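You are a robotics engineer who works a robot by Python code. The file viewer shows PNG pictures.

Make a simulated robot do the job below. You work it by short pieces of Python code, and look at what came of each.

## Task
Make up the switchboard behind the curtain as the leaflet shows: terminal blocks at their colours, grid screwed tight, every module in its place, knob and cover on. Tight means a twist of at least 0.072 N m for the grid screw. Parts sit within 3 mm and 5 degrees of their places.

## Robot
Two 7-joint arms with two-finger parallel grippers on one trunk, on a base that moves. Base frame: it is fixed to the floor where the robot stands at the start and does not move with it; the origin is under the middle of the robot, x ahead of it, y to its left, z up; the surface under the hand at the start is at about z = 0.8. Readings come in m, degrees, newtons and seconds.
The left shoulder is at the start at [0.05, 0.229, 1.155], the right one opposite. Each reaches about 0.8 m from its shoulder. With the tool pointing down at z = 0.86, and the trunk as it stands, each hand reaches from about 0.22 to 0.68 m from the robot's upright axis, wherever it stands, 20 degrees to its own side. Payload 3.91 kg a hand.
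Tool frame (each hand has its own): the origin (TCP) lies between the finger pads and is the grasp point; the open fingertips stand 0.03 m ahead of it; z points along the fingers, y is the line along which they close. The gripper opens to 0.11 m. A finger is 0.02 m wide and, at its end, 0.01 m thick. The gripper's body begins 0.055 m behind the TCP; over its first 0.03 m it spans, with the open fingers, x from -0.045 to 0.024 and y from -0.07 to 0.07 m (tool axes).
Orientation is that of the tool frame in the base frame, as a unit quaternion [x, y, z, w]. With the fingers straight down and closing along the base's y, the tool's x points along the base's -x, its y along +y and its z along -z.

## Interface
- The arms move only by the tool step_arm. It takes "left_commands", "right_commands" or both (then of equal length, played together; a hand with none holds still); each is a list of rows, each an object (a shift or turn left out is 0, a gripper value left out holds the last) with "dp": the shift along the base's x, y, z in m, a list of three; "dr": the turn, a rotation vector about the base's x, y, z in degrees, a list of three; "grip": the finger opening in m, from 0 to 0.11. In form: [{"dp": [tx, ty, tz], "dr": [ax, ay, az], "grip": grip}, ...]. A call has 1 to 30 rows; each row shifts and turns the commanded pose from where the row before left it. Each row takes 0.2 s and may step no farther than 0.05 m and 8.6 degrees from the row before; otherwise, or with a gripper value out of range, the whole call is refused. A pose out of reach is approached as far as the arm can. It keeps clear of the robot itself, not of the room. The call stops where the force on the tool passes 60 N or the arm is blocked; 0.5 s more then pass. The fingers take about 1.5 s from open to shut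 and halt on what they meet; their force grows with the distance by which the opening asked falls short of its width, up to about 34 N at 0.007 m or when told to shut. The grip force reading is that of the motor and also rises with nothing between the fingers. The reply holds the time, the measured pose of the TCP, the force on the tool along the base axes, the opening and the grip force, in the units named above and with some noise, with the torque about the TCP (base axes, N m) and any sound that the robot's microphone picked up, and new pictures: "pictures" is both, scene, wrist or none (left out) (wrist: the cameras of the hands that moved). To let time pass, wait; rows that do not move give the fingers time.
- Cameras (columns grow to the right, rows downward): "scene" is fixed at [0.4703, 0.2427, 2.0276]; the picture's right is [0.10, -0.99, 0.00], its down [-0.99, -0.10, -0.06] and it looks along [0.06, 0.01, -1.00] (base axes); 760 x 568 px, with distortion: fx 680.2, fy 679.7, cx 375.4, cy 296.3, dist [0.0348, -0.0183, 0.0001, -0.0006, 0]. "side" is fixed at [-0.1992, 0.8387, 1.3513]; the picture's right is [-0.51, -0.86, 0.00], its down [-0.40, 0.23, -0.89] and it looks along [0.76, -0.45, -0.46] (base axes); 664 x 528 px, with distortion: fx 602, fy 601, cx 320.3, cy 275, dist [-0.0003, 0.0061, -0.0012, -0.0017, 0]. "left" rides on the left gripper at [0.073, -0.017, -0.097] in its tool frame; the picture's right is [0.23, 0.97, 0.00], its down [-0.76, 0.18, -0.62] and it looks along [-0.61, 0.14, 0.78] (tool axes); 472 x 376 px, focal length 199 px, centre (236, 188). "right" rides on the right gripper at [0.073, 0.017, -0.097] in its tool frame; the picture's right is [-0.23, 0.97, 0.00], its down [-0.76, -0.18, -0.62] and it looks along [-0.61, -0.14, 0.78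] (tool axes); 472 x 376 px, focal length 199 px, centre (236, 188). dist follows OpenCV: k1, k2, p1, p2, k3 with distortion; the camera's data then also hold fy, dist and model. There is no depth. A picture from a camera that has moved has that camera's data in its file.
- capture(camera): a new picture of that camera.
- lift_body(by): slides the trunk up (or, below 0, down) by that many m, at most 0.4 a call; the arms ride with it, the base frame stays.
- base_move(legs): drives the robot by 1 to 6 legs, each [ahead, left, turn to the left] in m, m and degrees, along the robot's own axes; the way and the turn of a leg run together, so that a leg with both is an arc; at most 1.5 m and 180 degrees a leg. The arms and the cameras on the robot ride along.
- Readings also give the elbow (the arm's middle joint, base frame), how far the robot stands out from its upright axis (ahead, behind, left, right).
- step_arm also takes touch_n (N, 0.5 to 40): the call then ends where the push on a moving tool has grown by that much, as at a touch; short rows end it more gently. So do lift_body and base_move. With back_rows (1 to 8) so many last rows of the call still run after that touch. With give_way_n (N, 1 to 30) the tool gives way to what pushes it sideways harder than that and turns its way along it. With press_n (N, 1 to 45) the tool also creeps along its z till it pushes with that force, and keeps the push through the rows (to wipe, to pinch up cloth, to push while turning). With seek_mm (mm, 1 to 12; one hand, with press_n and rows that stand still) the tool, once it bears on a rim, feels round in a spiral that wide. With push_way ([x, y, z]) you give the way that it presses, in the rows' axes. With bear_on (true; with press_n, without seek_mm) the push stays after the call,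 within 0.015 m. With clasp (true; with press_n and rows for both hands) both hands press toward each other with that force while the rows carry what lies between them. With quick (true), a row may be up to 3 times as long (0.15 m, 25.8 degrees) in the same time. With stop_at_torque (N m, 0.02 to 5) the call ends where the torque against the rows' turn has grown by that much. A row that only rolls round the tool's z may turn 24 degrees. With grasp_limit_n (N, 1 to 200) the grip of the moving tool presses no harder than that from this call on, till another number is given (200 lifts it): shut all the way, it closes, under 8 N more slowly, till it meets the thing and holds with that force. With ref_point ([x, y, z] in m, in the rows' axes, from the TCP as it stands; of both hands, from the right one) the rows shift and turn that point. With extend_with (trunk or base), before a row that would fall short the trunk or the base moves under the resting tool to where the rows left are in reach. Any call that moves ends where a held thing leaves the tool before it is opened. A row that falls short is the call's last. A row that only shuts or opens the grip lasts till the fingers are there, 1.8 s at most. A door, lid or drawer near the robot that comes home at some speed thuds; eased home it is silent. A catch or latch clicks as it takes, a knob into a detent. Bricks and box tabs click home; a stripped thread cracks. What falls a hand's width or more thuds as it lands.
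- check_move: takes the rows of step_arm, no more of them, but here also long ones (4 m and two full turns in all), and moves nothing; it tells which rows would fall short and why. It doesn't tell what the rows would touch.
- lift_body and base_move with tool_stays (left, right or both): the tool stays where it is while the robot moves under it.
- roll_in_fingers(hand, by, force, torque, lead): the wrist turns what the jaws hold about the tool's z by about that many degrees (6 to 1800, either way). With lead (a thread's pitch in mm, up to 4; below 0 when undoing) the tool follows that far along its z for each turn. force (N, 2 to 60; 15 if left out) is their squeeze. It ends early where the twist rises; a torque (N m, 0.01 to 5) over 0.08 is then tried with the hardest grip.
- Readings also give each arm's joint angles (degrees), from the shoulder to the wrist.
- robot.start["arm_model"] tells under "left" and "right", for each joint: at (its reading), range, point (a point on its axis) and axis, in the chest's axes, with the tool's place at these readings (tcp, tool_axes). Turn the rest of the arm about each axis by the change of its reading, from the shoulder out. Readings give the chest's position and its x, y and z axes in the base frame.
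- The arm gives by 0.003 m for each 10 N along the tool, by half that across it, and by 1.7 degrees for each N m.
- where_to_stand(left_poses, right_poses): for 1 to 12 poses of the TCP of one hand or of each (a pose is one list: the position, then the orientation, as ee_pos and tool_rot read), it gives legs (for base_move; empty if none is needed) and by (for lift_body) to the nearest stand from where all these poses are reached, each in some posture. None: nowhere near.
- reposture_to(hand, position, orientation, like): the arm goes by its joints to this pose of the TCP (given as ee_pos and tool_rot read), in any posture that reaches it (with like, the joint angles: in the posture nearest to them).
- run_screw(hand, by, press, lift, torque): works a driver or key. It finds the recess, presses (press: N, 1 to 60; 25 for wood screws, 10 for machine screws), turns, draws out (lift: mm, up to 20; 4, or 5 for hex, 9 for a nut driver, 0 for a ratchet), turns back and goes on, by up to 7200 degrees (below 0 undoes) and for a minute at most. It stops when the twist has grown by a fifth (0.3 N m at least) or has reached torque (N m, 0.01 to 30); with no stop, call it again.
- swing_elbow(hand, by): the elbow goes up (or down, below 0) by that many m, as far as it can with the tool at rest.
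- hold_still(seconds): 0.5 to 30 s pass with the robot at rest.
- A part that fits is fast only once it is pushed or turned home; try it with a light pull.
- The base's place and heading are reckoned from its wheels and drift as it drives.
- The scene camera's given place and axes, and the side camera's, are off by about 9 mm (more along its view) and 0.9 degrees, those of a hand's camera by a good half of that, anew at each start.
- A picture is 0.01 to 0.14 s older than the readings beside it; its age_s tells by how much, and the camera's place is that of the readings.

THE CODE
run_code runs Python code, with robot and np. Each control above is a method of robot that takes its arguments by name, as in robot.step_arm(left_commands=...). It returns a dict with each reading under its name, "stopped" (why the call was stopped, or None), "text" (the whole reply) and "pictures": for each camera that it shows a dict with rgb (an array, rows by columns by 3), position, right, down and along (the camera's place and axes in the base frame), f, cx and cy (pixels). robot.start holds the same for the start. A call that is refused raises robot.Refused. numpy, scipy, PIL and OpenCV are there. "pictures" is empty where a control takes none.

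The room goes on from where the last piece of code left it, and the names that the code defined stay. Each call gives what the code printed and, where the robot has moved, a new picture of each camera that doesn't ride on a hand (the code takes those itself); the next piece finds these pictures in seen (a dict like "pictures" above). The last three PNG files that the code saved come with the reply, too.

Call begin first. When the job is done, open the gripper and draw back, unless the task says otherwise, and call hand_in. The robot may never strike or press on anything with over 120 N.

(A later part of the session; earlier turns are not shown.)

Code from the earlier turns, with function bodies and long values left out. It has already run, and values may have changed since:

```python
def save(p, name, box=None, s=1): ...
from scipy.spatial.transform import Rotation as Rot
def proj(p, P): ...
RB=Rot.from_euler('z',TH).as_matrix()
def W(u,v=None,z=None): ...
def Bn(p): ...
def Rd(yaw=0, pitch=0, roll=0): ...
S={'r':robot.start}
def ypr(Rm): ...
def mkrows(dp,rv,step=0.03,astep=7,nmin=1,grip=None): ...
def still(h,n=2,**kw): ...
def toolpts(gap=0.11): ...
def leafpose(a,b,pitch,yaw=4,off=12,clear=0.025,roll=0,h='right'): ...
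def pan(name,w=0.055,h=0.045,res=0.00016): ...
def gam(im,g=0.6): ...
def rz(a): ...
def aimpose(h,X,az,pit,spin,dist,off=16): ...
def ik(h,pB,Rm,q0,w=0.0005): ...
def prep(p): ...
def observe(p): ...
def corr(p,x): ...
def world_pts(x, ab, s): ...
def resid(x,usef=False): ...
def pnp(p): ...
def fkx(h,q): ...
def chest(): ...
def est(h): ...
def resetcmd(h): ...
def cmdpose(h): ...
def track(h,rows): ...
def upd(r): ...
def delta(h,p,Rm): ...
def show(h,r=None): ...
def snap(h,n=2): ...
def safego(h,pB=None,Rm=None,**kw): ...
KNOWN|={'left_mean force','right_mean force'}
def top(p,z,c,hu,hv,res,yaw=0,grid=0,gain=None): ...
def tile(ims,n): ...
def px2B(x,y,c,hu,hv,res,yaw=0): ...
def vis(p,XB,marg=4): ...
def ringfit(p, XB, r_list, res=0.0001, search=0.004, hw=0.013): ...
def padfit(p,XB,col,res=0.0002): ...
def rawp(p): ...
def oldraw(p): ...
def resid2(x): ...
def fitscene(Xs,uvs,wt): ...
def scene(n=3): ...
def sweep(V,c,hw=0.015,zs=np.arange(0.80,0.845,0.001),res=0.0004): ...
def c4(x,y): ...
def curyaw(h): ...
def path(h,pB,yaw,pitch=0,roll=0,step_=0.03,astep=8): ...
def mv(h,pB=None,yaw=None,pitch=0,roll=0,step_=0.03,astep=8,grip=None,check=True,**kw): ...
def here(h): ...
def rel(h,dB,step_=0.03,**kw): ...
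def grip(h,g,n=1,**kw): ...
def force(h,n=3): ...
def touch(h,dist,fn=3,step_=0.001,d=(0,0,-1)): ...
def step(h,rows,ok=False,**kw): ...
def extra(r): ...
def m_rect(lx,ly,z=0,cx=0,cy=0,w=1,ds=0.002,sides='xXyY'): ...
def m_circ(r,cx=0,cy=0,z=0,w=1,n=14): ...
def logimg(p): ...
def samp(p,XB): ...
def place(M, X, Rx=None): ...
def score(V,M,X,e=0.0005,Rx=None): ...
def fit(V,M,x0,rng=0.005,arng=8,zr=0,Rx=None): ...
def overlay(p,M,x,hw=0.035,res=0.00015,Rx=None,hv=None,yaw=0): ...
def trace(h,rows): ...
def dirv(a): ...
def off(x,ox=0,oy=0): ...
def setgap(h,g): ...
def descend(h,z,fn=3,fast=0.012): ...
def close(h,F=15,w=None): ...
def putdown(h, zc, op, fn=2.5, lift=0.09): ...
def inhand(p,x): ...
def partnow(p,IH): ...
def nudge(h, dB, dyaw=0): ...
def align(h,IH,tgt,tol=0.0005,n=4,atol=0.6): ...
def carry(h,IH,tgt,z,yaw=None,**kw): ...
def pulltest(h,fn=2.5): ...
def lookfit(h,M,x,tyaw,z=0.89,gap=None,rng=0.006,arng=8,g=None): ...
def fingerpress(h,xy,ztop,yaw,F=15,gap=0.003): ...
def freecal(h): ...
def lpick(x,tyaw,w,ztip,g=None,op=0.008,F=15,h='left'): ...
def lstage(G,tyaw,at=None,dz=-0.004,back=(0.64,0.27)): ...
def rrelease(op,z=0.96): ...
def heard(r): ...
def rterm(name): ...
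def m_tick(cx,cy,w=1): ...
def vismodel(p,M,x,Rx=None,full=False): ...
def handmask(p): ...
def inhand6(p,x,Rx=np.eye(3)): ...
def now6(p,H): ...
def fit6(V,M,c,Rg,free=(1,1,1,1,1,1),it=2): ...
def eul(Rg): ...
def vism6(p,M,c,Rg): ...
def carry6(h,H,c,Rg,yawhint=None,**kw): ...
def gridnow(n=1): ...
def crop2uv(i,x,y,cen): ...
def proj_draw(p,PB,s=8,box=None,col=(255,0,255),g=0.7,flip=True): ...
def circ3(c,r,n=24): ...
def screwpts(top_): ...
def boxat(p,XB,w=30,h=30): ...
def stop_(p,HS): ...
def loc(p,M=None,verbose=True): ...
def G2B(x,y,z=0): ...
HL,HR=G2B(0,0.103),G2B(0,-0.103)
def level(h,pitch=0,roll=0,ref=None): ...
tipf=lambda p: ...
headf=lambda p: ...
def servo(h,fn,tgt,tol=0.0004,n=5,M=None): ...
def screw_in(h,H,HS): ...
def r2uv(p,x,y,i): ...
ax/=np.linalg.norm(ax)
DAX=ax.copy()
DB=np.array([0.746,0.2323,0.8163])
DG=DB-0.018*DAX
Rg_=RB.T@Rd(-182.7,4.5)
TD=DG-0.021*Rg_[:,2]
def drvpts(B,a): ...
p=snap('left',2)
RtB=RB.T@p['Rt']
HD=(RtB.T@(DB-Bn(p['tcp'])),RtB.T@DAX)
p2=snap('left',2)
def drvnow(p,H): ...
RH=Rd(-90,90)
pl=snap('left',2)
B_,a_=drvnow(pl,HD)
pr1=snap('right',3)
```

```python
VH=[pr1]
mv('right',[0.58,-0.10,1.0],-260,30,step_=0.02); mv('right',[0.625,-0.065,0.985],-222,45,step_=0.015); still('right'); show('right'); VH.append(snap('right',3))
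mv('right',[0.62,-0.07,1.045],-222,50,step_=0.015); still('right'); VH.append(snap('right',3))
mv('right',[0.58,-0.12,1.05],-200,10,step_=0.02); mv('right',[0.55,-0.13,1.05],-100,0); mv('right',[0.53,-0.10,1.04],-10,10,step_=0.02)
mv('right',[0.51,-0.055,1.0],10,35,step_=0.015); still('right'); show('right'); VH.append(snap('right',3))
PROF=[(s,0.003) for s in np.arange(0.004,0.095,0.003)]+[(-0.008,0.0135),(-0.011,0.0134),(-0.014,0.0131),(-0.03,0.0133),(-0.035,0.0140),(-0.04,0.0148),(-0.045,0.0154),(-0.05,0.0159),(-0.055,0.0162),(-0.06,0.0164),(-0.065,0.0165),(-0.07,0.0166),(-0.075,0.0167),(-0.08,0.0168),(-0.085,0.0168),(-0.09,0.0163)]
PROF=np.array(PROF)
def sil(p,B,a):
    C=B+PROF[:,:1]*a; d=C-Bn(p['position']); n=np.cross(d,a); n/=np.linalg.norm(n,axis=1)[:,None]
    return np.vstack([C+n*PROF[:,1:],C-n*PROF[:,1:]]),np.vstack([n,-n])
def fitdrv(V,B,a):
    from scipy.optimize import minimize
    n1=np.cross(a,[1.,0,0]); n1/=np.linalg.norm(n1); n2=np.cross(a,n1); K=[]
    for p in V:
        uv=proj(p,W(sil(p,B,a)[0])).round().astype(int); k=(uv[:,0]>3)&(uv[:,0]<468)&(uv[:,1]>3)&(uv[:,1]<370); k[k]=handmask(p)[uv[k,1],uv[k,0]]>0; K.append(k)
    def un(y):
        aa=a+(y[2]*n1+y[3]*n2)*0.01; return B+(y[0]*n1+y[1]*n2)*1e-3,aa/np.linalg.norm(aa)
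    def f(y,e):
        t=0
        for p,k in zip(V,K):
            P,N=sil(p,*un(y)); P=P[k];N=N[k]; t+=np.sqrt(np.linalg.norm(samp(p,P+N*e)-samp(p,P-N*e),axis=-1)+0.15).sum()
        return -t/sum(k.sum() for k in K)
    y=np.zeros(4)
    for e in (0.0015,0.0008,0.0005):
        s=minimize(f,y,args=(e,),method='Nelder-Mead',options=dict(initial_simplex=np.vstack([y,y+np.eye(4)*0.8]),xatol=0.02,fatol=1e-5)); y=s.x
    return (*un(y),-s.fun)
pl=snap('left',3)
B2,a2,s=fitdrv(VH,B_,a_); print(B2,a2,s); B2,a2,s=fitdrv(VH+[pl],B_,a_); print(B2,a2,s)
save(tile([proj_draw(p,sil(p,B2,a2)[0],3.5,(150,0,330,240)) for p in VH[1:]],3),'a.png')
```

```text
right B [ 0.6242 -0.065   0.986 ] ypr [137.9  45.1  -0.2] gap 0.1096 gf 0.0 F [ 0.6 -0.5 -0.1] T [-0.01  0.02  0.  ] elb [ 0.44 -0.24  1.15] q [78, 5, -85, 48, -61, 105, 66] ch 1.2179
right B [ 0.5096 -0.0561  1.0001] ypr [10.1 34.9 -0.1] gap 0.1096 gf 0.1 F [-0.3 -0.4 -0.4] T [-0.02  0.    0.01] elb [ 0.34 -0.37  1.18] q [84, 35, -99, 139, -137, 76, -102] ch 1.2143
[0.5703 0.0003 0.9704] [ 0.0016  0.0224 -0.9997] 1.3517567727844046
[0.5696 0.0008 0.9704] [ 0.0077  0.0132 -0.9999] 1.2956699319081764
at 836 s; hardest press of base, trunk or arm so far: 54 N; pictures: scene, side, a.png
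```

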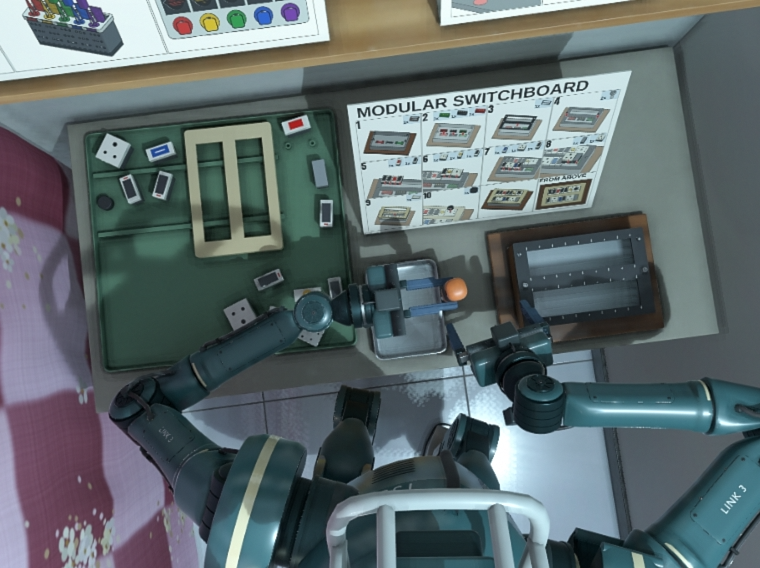

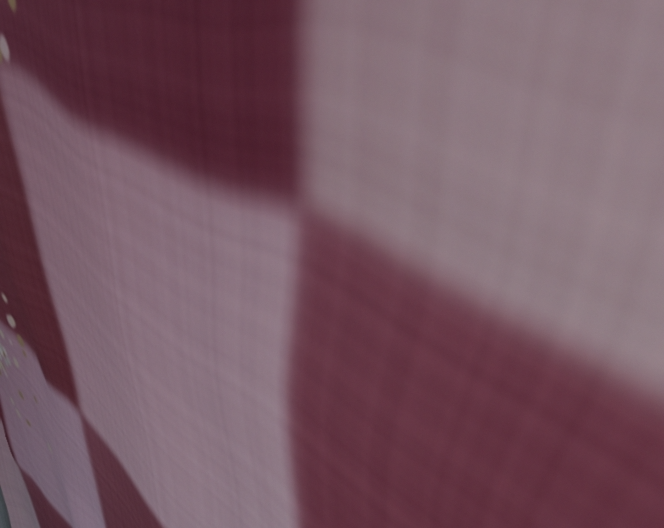

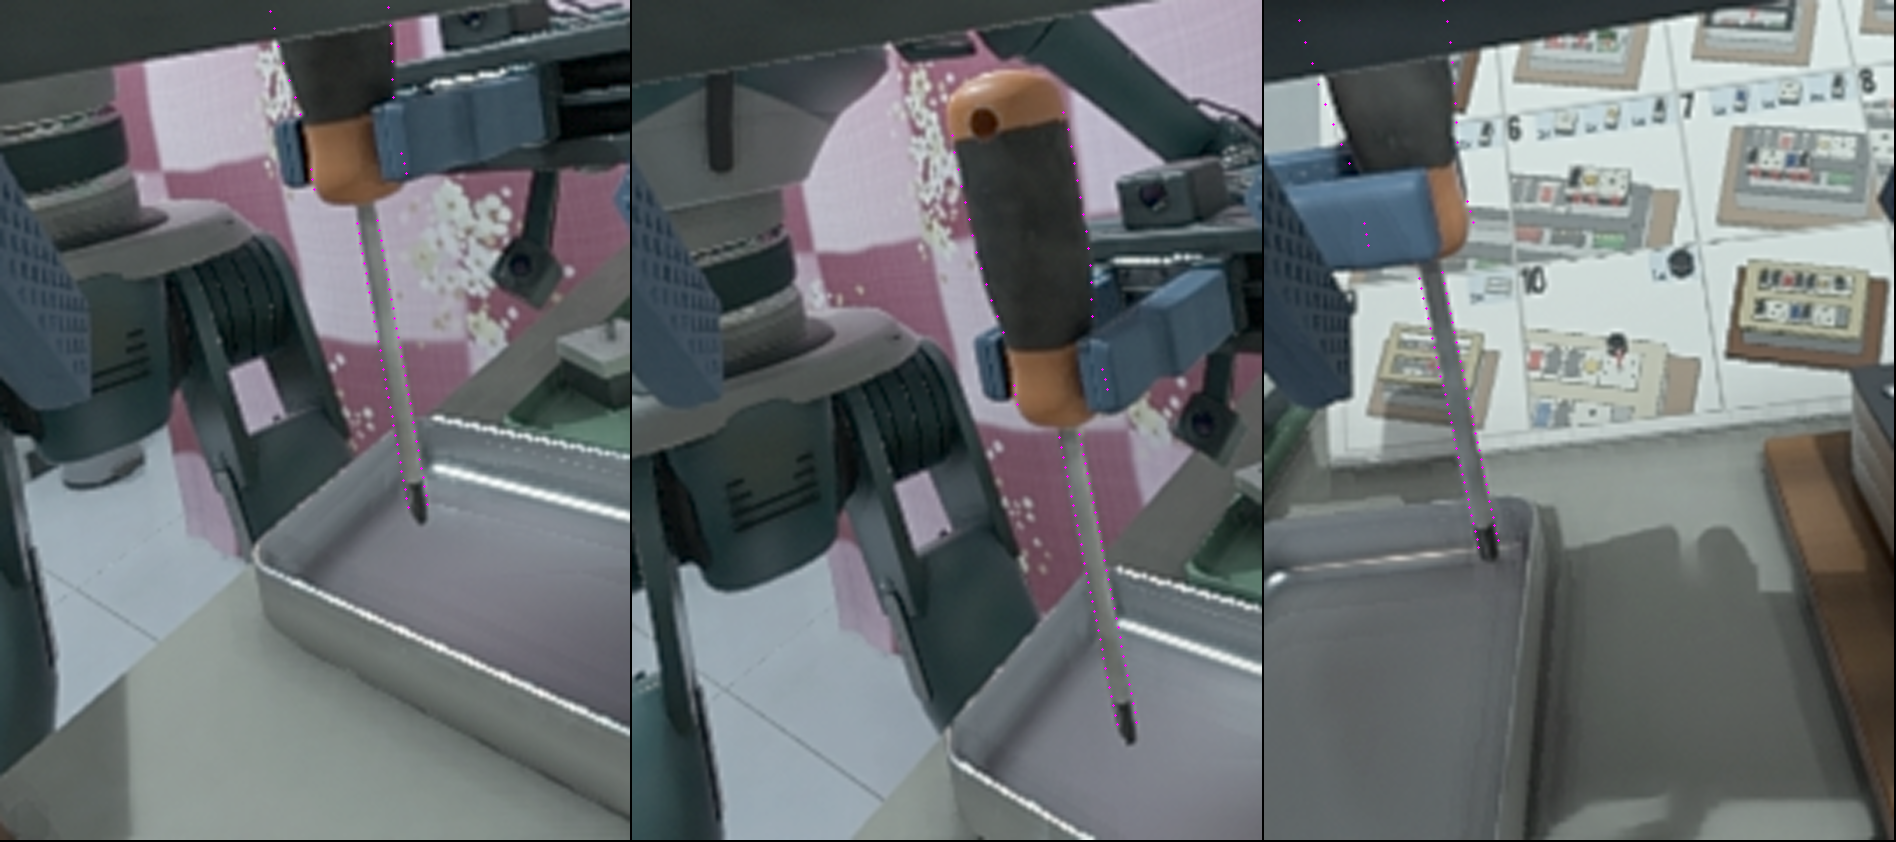

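```python
B2=np.array([0.5700,0.0004,0.9704]); a2=np.array([0.003,0.019,-1]); a2/=np.linalg.norm(a2)
Rr=Rot.align_vectors([W(a2)],[[0,0,-1.]])[0].as_matrix()@Rd(-180); ar=ypr(Rr); ar[0]=-180+((ar[0]+360)%360-180); print(ar)
TR=B2-0.064*a2
mv('right',[0.53,-0.10,1.06],-10,5,step_=0.02); mv('right',[0.56,-0.09,1.125],-100,0,step_=0.02); mv('right',[0.57,-0.06,1.125],-180,0,grip=0.055); mv('right',TR-0.085*a2,*ar,step_=0.015); still('right'); show('right')
mv('right',TR-0.03*a2,*ar,step_=0.005,touch_n=2.5); still('right'); p=snap('right',2); print(Bn(p['tcp'])-(TR-0.03*a2),ypr(p['Rt']))
e=(TR-0.03*a2)-Bn(p['tcp'])
step('right',mkrows(W(0.03*a2+np.r_[e[:2]*0.6,0]),np.zeros(3),0.003),touch_n=2.5); still('right'); show('right'); p=snap('right',3); print(Bn(p['tcp'])-TR); pl=snap('left',3); show('left')
save(tile([proj_draw(q,sil(q,B2,a2)[0],3.5,(120,0,360,240)) for q in (p,pl)],2),'a.png')
```

```text
[-180.0016   -0.1719   -1.0885]
right B [ 0.5689 -0.002   1.1195] ypr [-179.8    0.1   -1.1] gap 0.0549 gf 0.1 F [ 0.3 -0.1 -0.4] T [-0.   -0.02  0.02] elb [ 0.42 -0.27  1.3 ] q [107, 11, -91, 97, -73, 89, 63] ch 1.2131
[ 0.      0.0008 -0.0003] [-179.8119    0.1056   -1.0986]
right B [ 0.57   -0.0019  1.0333] ypr [-179.8    0.1   -1.1] gap 0.0549 gf 0.0 F [-0.  -0.2  0.1] T [-0.02 -0.03 -0.01] elb [ 0.43 -0.27  1.27] q [100, 10, -99, 99, -81, 81, 65] ch 1.2142
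[ 0.0005 -0.0009 -0.0005]
left B [0.5705 0.02   0.9885] ypr [-49.2  89.8 -41. ] gap 0.0263 gf 33.8 F [ 0.1 -0.8  0.5] T [ 0.04 -0.02 -0.01] elb [0.45 0.49 0.99] q [6, 46, -38, 120, 123, -21, -83] ch 1.2142
at 851 s; hardest press of base, trunk or arm so far: 54 N; pictures: scene, side, a.png
```

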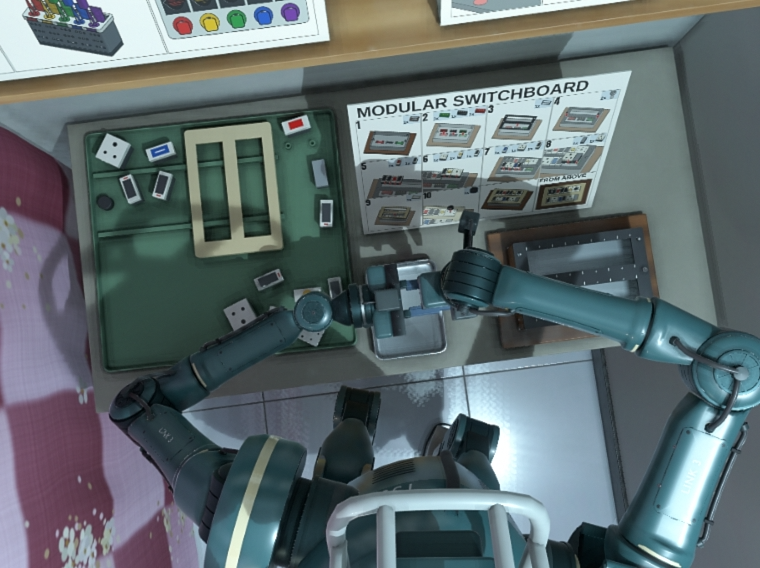

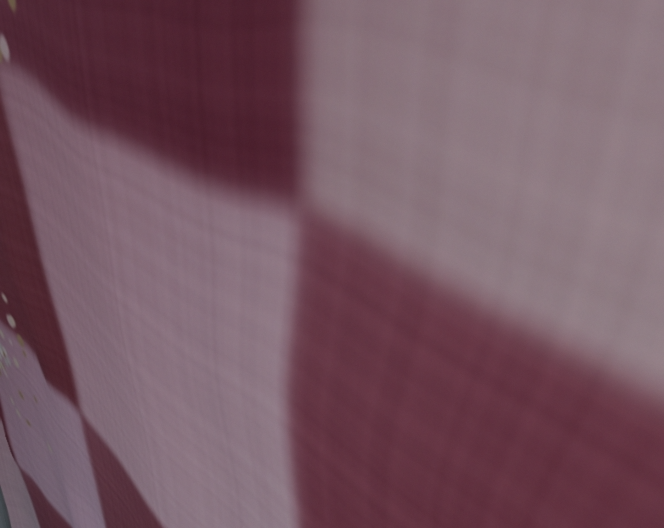

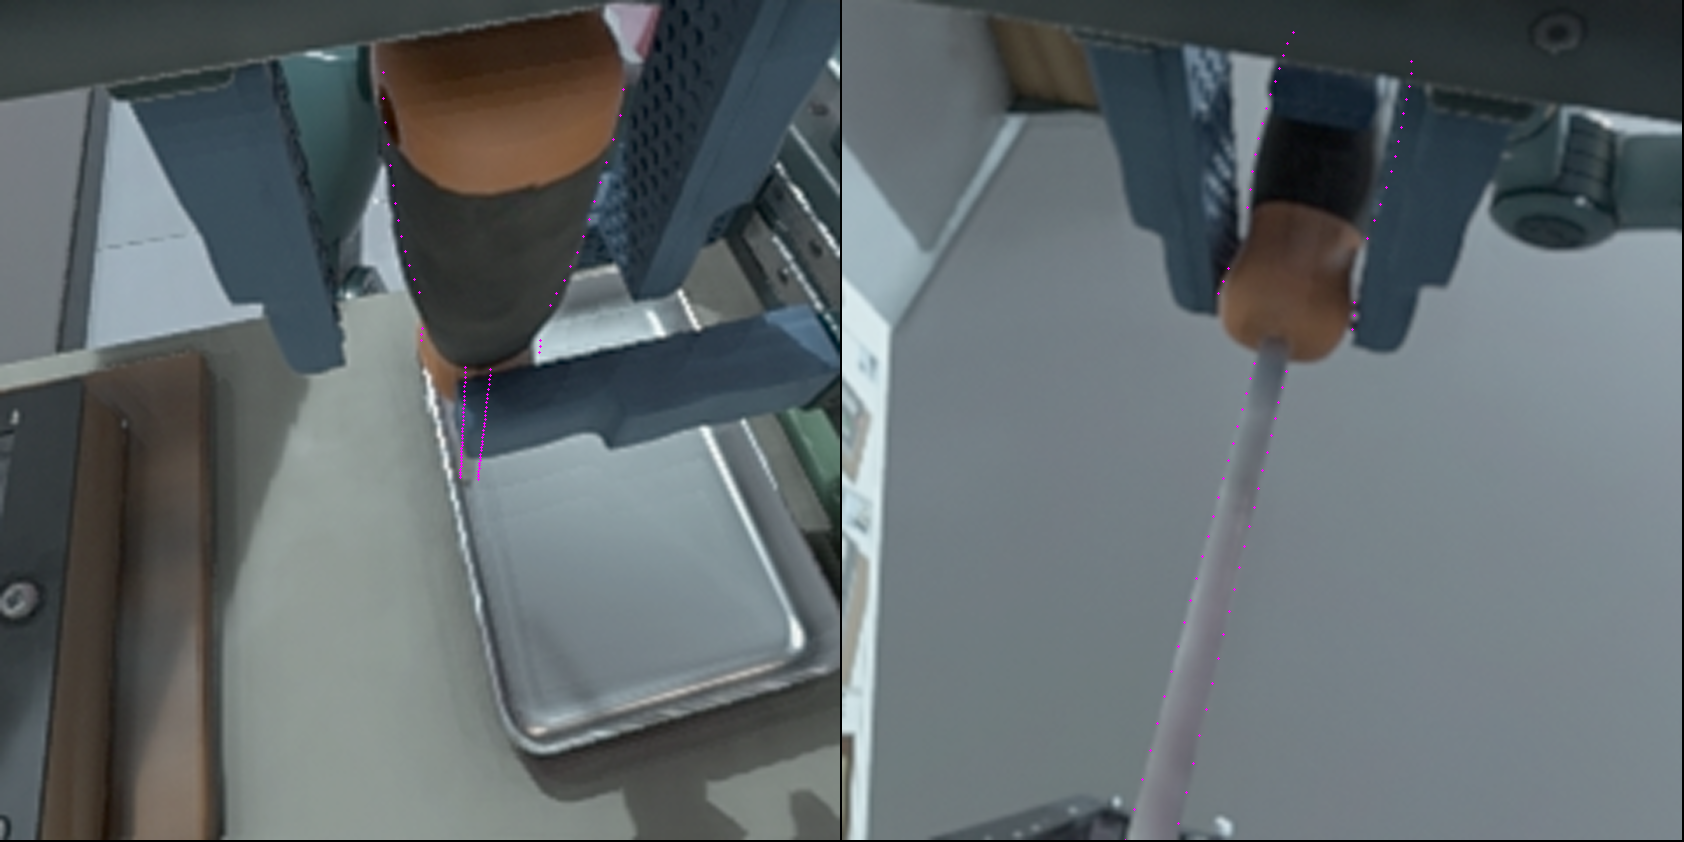

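```python
close('right',200,0.033); show('right'); show('left')
grip('left',0.06,1); rel('left',[0,0.03,0],0.008); rel('left',[0,0.03,0],0.015); show('right')
# left camera looks at the shaft from the side
safego('left',[0.57,0.07,0.975],Rd(-90,75),step_=0.015,astep=5,grip=0.11); still('left')
OBS=[]
for yw in (-180,-90,0,-180,-270):
    mv('right',[0.57,0.0,1.04],yw,0); still('right'); pr=snap('right',2); pl=snap('left',3); OBS.append((pr,pl))
HDr=(np.array([0,0,0.064]),np.array([0,0,1.]))
def intool(pr,p):
    # camera p expressed in the right tool's frame (then put through W, since the fitters take bench coordinates)
    q=dict(p); q.pop('lg',None); Rt=pr['Rt']; q['position']=W(Rt.T@(p['position']-pr['tcp']))
    for k in ('right','down','along'): q[k]=W(Rt.T@p[k])
    q['tcp']=W(Rt.T@(p['tcp']-pr['tcp'])); q['Rt']=RB@Rt.T@p['Rt']; return q
VI=[intool(pr,pl) for pr,pl in OBS]
B3,a3,s=fitdrv(VI,*HDr); print(B3,a3,s,'tip',B3+0.099*a3)
save(tile([proj_draw(q,np.vstack([sil(q,B3,a3)[0],B3+0.099*a3]),3,(170,0,290,240)) for q in VI],5),'a.png')
q=intool(OBS[0][0],OBS[0][0]); save(proj_draw(q,np.vstack([sil(q,B3,a3)[0],B3+0.099*a3]),6,(160,40,310,200)),'b.png')
```

```text
closed gap 0.0291 gf 34.0 F [-0.  -0.5  0.2]
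right B [ 0.5701 -0.002   1.0333] ypr [-179.8    0.1   -1. ] gap 0.0291 gf 34.0 F [ 0.1 -1.2 -0.2] T [-0.03  0.01 -0.01] elb [ 0.43 -0.27  1.27] q [100, 10, -99, 99, -81, 81, 65] ch 1.2142
left B [0.5707 0.0202 0.9884] ypr [-43.3  89.9 -46.9] gap 0.0263 gf 34.0 F [ 0.5  0.5 -1.1] T [-0.05 -0.02  0.  ] elb [0.45 0.49 0.99] q [6, 46, -38, 120, 123, -21, -83] ch 1.2142
right B [ 0.57   -0.0018  1.0329] ypr [-179.8    0.1   -1.1] gap 0.029 gf 34.1 F [-0.4  0.1  0.5] T [-0.01  0.01 -0.04] elb [ 0.43 -0.27  1.27] q [100, 10, -99, 99, -81, 81, 65] ch 1.2142
[ 0.0003 -0.0002  0.064 ] [ 0.0014 -0.0011  1.    ] 1.0269136043738867 tip [ 0.0004 -0.0003  0.163 ]
at 873 s; hardest press of base, trunk or arm so far: 54 N; pictures: scene, side, a.png, b.png
```

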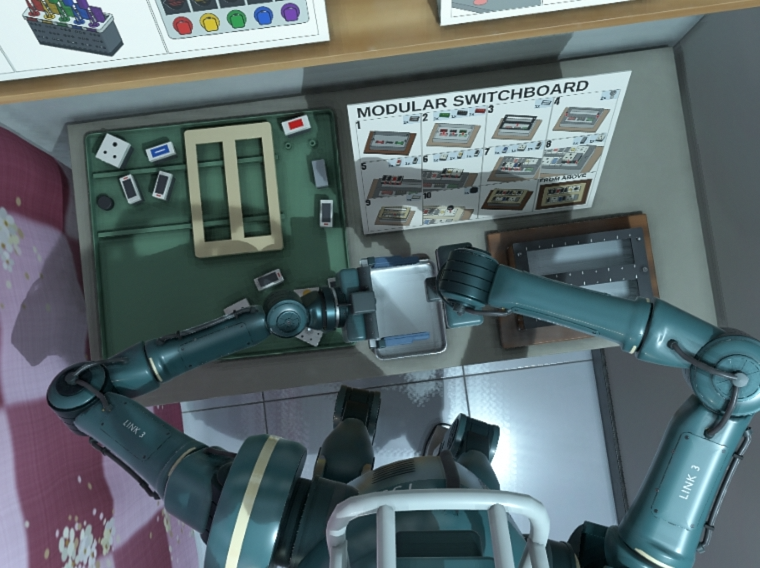

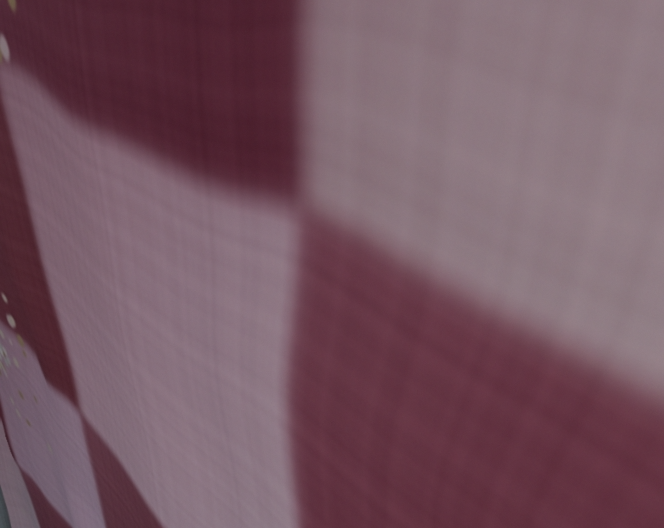

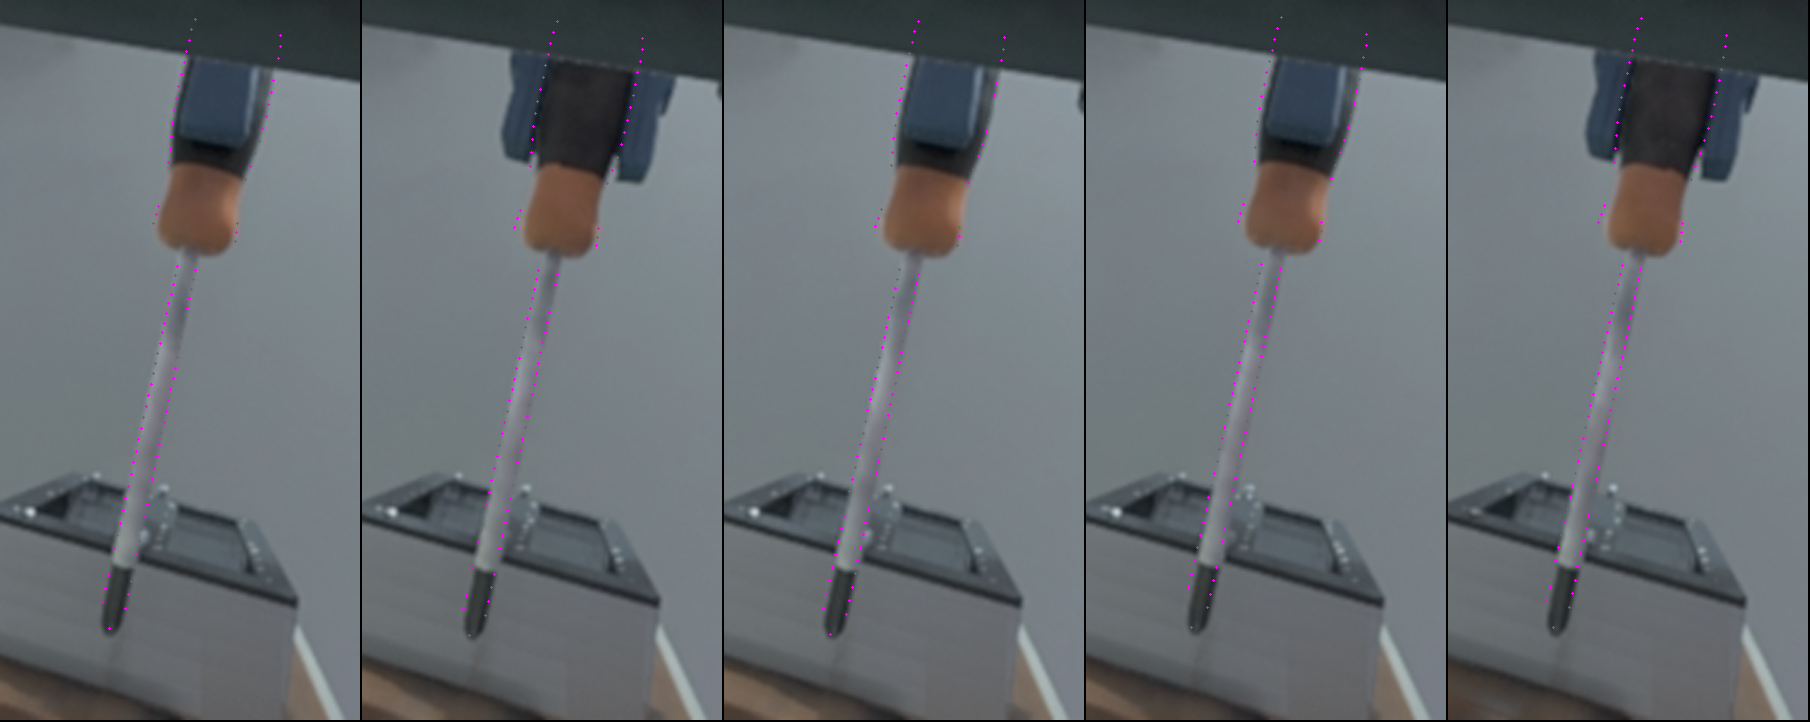

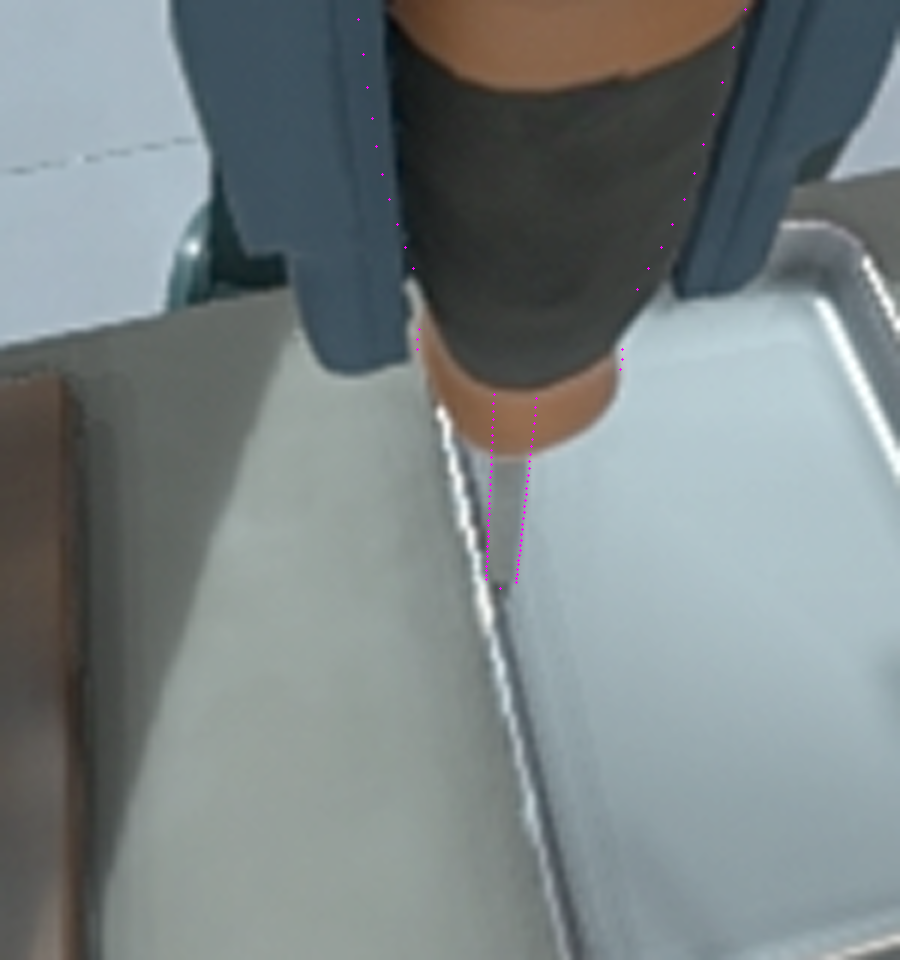

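```python
TIP=np.array([0.0004,-0.0003,0.164]); dtip=lambda p: Bn(p['tcp']+p['Rt']@TIP)
mv('right',[0.57,0.0,1.075],-200); mv('right',[HL[0],HL[1],1.075],-60,step_=0.02); mv('right',[HL[0],HL[1],1.052],-60,step_=0.005,touch_n=2); still('right'); level('right')
safego('left',[0.58,-0.04,0.975],Rd(-90,70),step_=0.015,astep=5); still('left'); show('left')
hd=HL+[0,0,0.008]
p,t=servo('right',dtip,hd,0.0006,3); rel('right',[0,0,hd[2]+0.005-t[2]],0.002); still('right'); p=loc(snap('right',2)); t=dtip(p); print(t-hd); show('right')
def watch(H,name='a.png',w=22):
    pl=snap('left',3)
    try: pl=loc(pl)
    except Exception as e: print(e)
    pts=np.vstack([circ3(H,0.00475)]+[H+[0.008,0,z] for z in np.arange(0,0.0121,0.002)])
    b=boxat(pl,H+[0,0,0.008],w,w); save(tile([proj_draw(pl,pts,16,b,g=0.6),proj_draw(pl,None,16,b,g=0.6)],2),name); return pl
pl=watch(HL)
```

```text
left B [ 0.5795 -0.0399  0.975 ] ypr [-89.6  70.1  -0.3] gap 0.1097 gf 0.0 F [ 0.2 -1.   0. ] T [ 0.   -0.03  0.01] elb [0.54 0.44 1.02] q [32, 43, -59, 119, 61, -27, -12] ch 1.216
 servo err mm [-0.45  0.81] height 10.0 ypr [-60.14   0.2   -0.16]
 servo err mm [-0.55  0.14] height 9.4 ypr [-60.18   0.19  -0.1 ]
  loc mm [ 0.3  -1.23  0.78] n 132 s 1.08
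[-0.0005  0.0001  0.0048]
right B [ 0.5729 -0.1421  1.0466] ypr [-60.2   0.1  -0.1] gap 0.029 gf 33.8 F [-0.4  0.3 -0.5] T [-0.03  0.02 -0.01] elb [ 0.36 -0.35  1.23] q [94, 31, -91, 102, -87, 90, -71] ch 1.216
  loc mm [0.28 1.19 0.47] n 216 s 0.69
at 887 s; hardest press of base, trunk or arm so far: 54 N; pictures: scene, side, a.png
```

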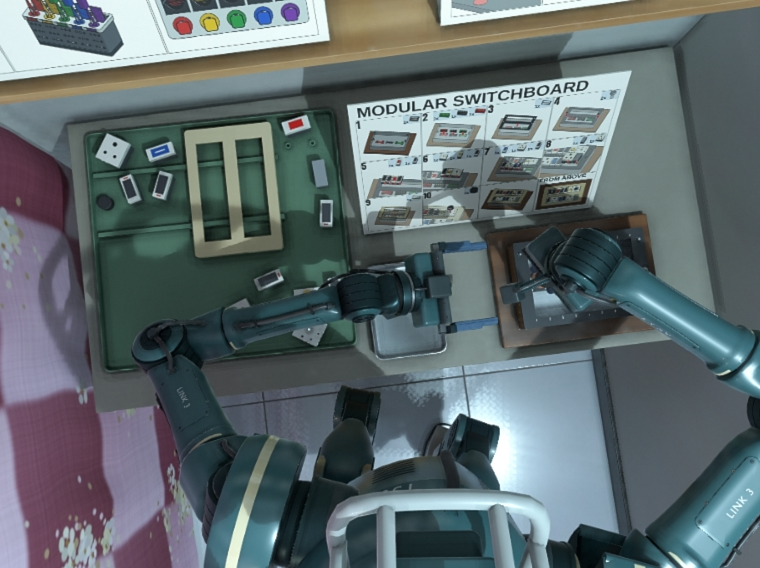

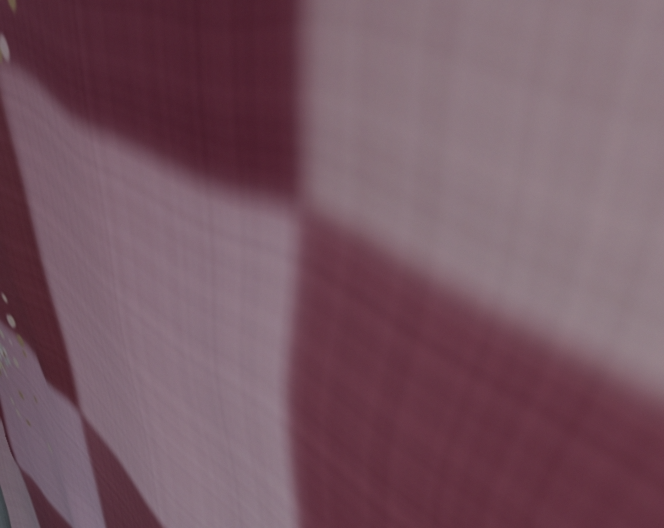

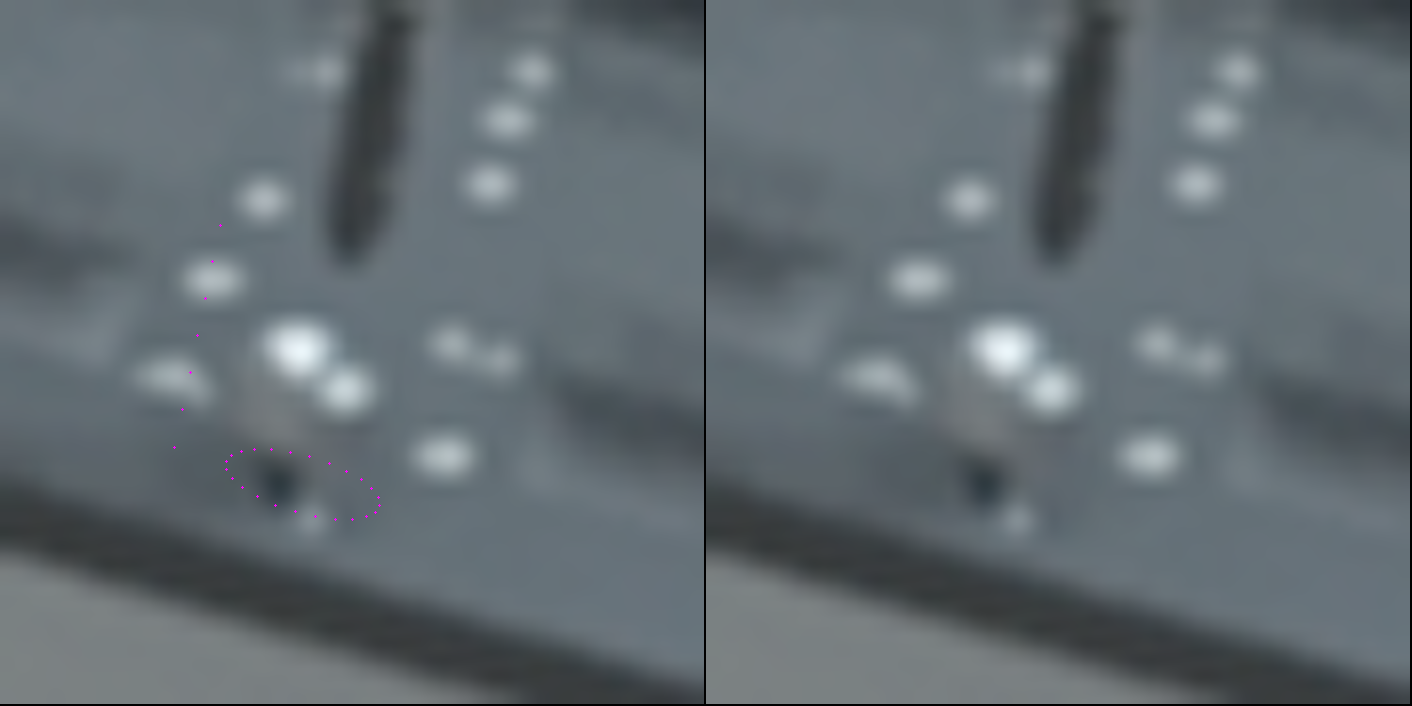

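```python
r=upd(robot.run_screw(hand='right',by=1080,press=10,lift=4,torque=0.10)); extra(r); resetcmd('right'); show('right')
p=loc(snap('right',2)); print(dtip(p)-HL); pl=watch(HL)
```

```text
>> turned: 878.0
right B [ 0.5736 -0.1443  1.0408] ypr [98.8  0.3  0.3] gap 0.029 gf 34.5 F [ 0.2 -0.7 -1.3] T [-0.01 -0.01 -0.03] elb [ 0.36 -0.35  1.17] q [78, 30, -74, 102, -98, 102, 129] ch 1.2247
  loc mm [-0.08 -0.81  0.57] n 96 s 2.22
[-0.0007 -0.0011  0.0073]
  loc mm [0.34 2.43 0.69] n 216 s 0.69
at 944 s; hardest press of base, trunk or arm so far: 54 N; pictures: scene, side, a.png
```

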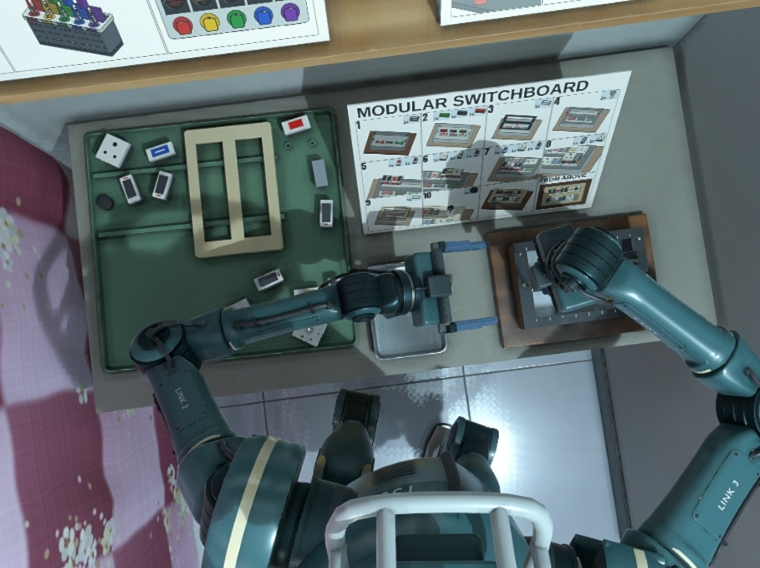

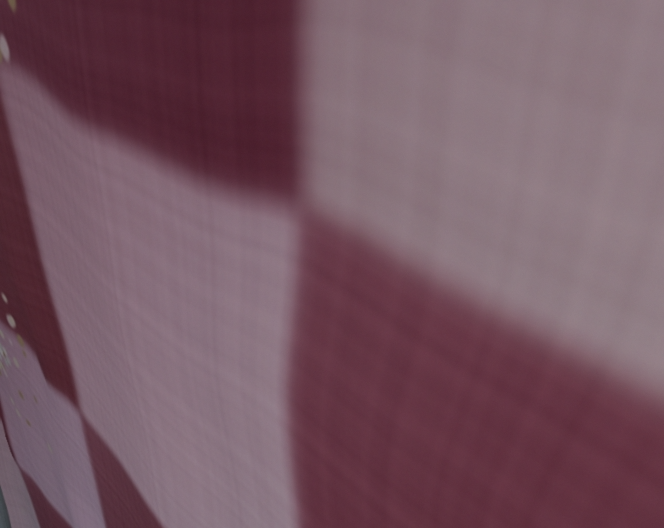

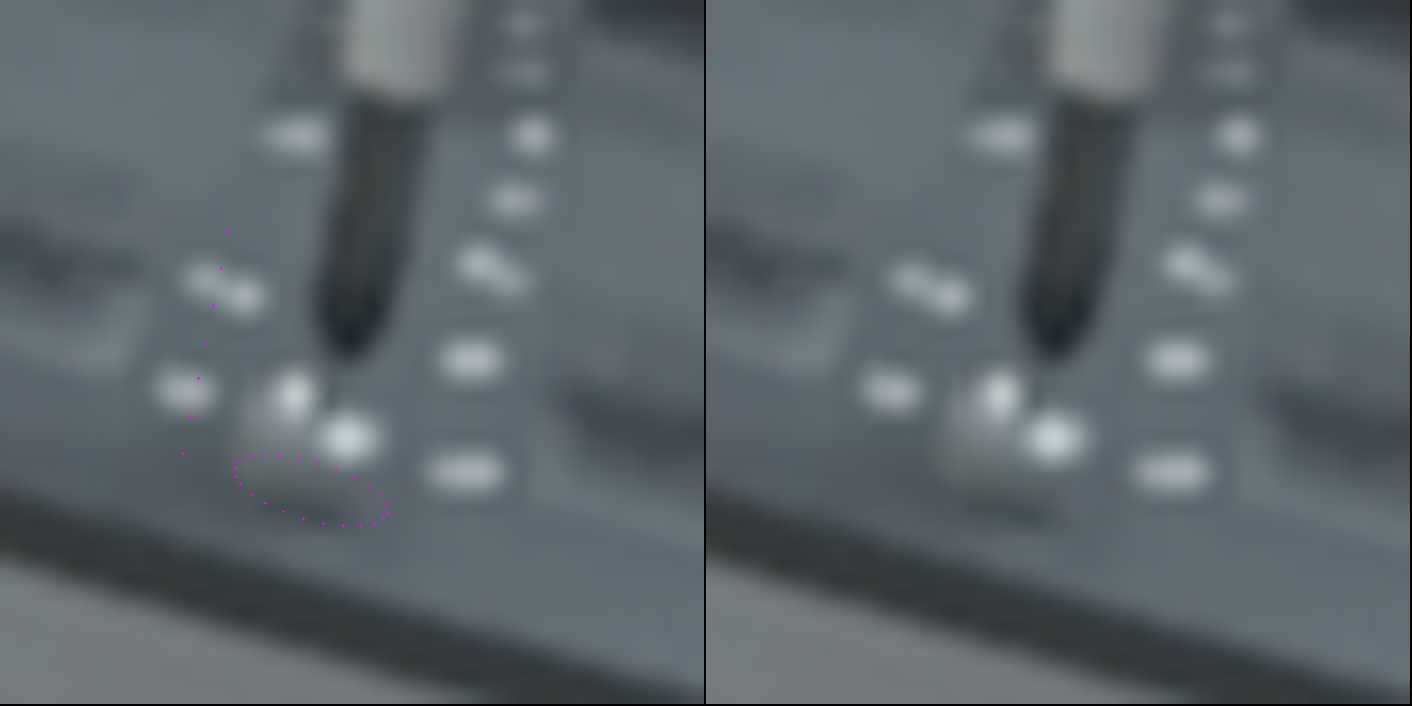

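```python
def redrive(H,hh,by,torque):
    rel('right',[0,0,0.003],0.0015); still('right'); level('right')
    p,t=servo('right',dtip,H+[0,0,hh],0.0007,3)
    r=upd(robot.run_screw(hand='right',by=by,press=10,lift=4,torque=torque)); extra(r); resetcmd('right'); show('right')
    p=loc(snap('right',2)); print('tip',dtip(p)-H); return r
r=redrive(HL,0.0055,1080,0.10); pl=watch(HL)
```

```text
servo err mm [-0.27  1.28] height 5.9 ypr [98.72 -0.34 -0.08]
 servo err mm [-0.4   0.85] height 4.6 ypr [98.75 -0.36 -0.04]
 servo err mm [ 0.14 -0.04] height 5.1 ypr [98.76 -0.29 -0.06]
   >> turned: 111.0
right B [ 0.5721 -0.1427  1.0411] ypr [88.5  0.1 -0.1] gap 0.029 gf 34.2 F [-0.7 -0.1 -1.2] T [0.02 0.01 0.03] elb [ 0.36 -0.35  1.17] q [77, 30, -73, 103, -99, 102, 140] ch 1.2244
  loc mm [-0.41 -0.26 -0.32] n 96 s 2.23
tip [-0.0009 -0.0002  0.0065]
  loc mm [1.03 1.72 1.81] n 216 s 0.7
at 997 s; hardest press of base, trunk or arm so far: 54 N; pictures: scene, side, a.png
```

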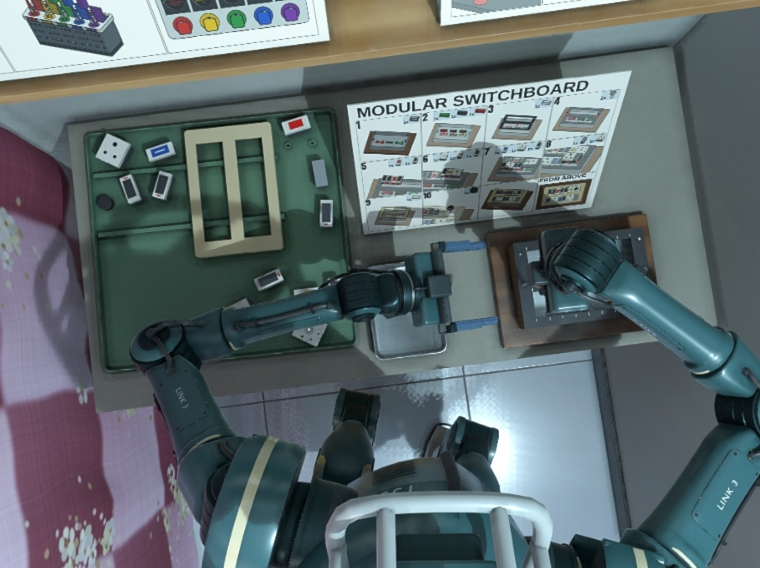

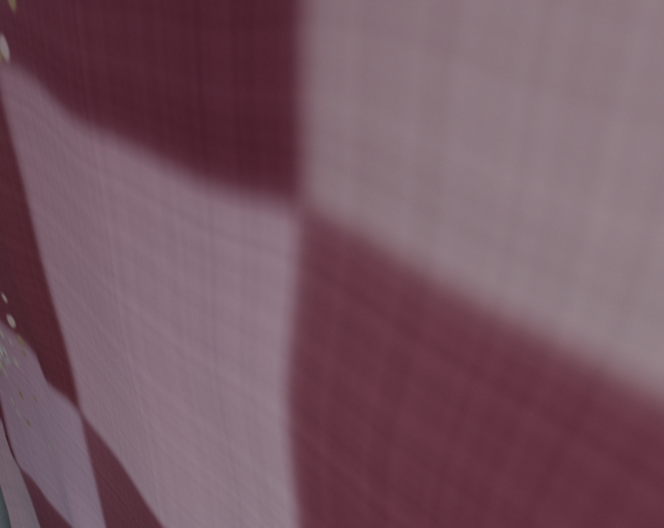

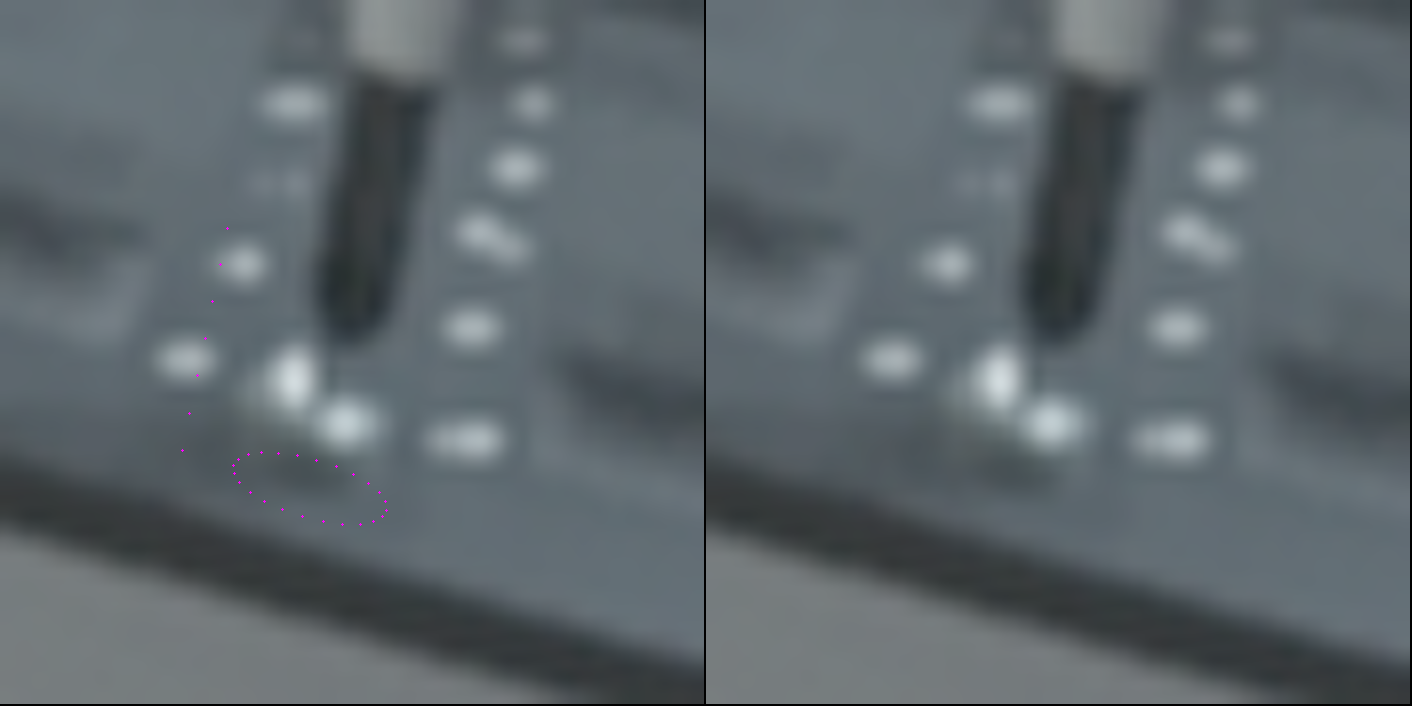

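```python
print(r['text']); print({k:v for k,v in r.items() if k not in KNOWN})
print(r['stopped'])
```

```text
time_s: 997.4
left_ee_pos: [0.5744, 0.0927, 0.9742]
left_tool_rot: [0.509, 0.641, -0.358, 0.449]
left_contact_force: [0.4, -0.4, -0.3]
left_wrist_torque: [-0.01, 0.01, 0.02]
left_finger_gap: 0.1097
left_gripper_force: 0.1
left_joint angles: [31.9, 42.6, -59.6, 117.8, 61.6, -25.7, -13.7]
left_elbow: [0.422, 0.5463, 1.0251]
right_ee_pos: [0.5894, -0.0087, 1.0409]
right_tool_rot: [0.775, -0.632, 0.0, -0.001]
right_contact_force: [-0.7, -0.3, -1.2]
right_wrist_torque: [0.02, 0.01, 0.03]
right_finger_gap: 0.029
right_gripper_force: 34.2
right_joint angles: [77.4, 29.5, -73.2, 102.6, -98.6, 102.4, 139.7]
right_elbow: [0.4294, -0.2576, 1.1697]
trunk travel left (down, up): [-0.444, 0.059]
robot x, y, heading: [0.1731, 0.1547, -9.0]
stands out: [0.501, 0.295, 0.496, 0.429]
chest position: [0.1696, 0.1541, 1.2244]
chest axes: [[0.9871, -0.1604, 0.0], [0.1604, 0.9871, -0.0001], [0.0001, 0.0001, 1.0]]
hardest press of base, trunk or arm so far: 54 N
stops so far: 4
turned: 111.0
{'turned': 111.0}
None
at 997 s; hardest press of base, trunk or arm so far: 54 N; pictures: none, as the robot has not moved
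```

```python
def redrive(H,hh,by,torque,yaw=-60,press=10):
    rel('right',[0,0,0.005],0.002); mv('right',None,yaw,astep=8); mv('right',[H[0],H[1],H[2]+hh+0.005+0.164],yaw,step_=0.003); still('right'); level('right')
    p,t=servo('right',dtip,H+[0,0,hh],0.0007,3); t0=S['r']['time_s']
    r=upd(robot.run_screw(hand='right',by=by,press=press,lift=4,torque=torque)); extra(r); resetcmd('right'); print('took',r['time_s']-t0); show('right')
    p=loc(snap('right',2)); print('tip',dtip(p)-H); return r
r=redrive(HL,0.005,1080,0.10); pl=watch(HL)
```

```text
servo err mm [-1.05 -0.16] height 4.8 ypr [-59.94  -0.01   0.18]
 servo err mm [-0.45  0.63] height 3.8 ypr [-59.95  -0.03   0.23]
 servo err mm [-0.49  0.47] height 3.9 ypr [-59.95  -0.04   0.22]
   >> turned: 233.0
took 23.09999999999991
right B [ 0.5727 -0.143   1.0344] ypr [-157.5   -0.1    0.2] gap 0.029 gf 34.2 F [ 0.   0.  -0.3] T [-0.03 -0.02  0.  ] elb [ 0.36 -0.35  1.18] q [80, 30, -78, 103, -97, 99, 26] ch 1.2232
  loc mm [-0.26 -1.04  0.71] n 198 s 1.65
tip [ 0.0003 -0.0006  0.0009]
  loc mm [0.62 1.81 0.63] n 216 s 0.67
at 1032 s; hardest press of base, trunk or arm so far: 54 N; pictures: scene, side, a.png
```

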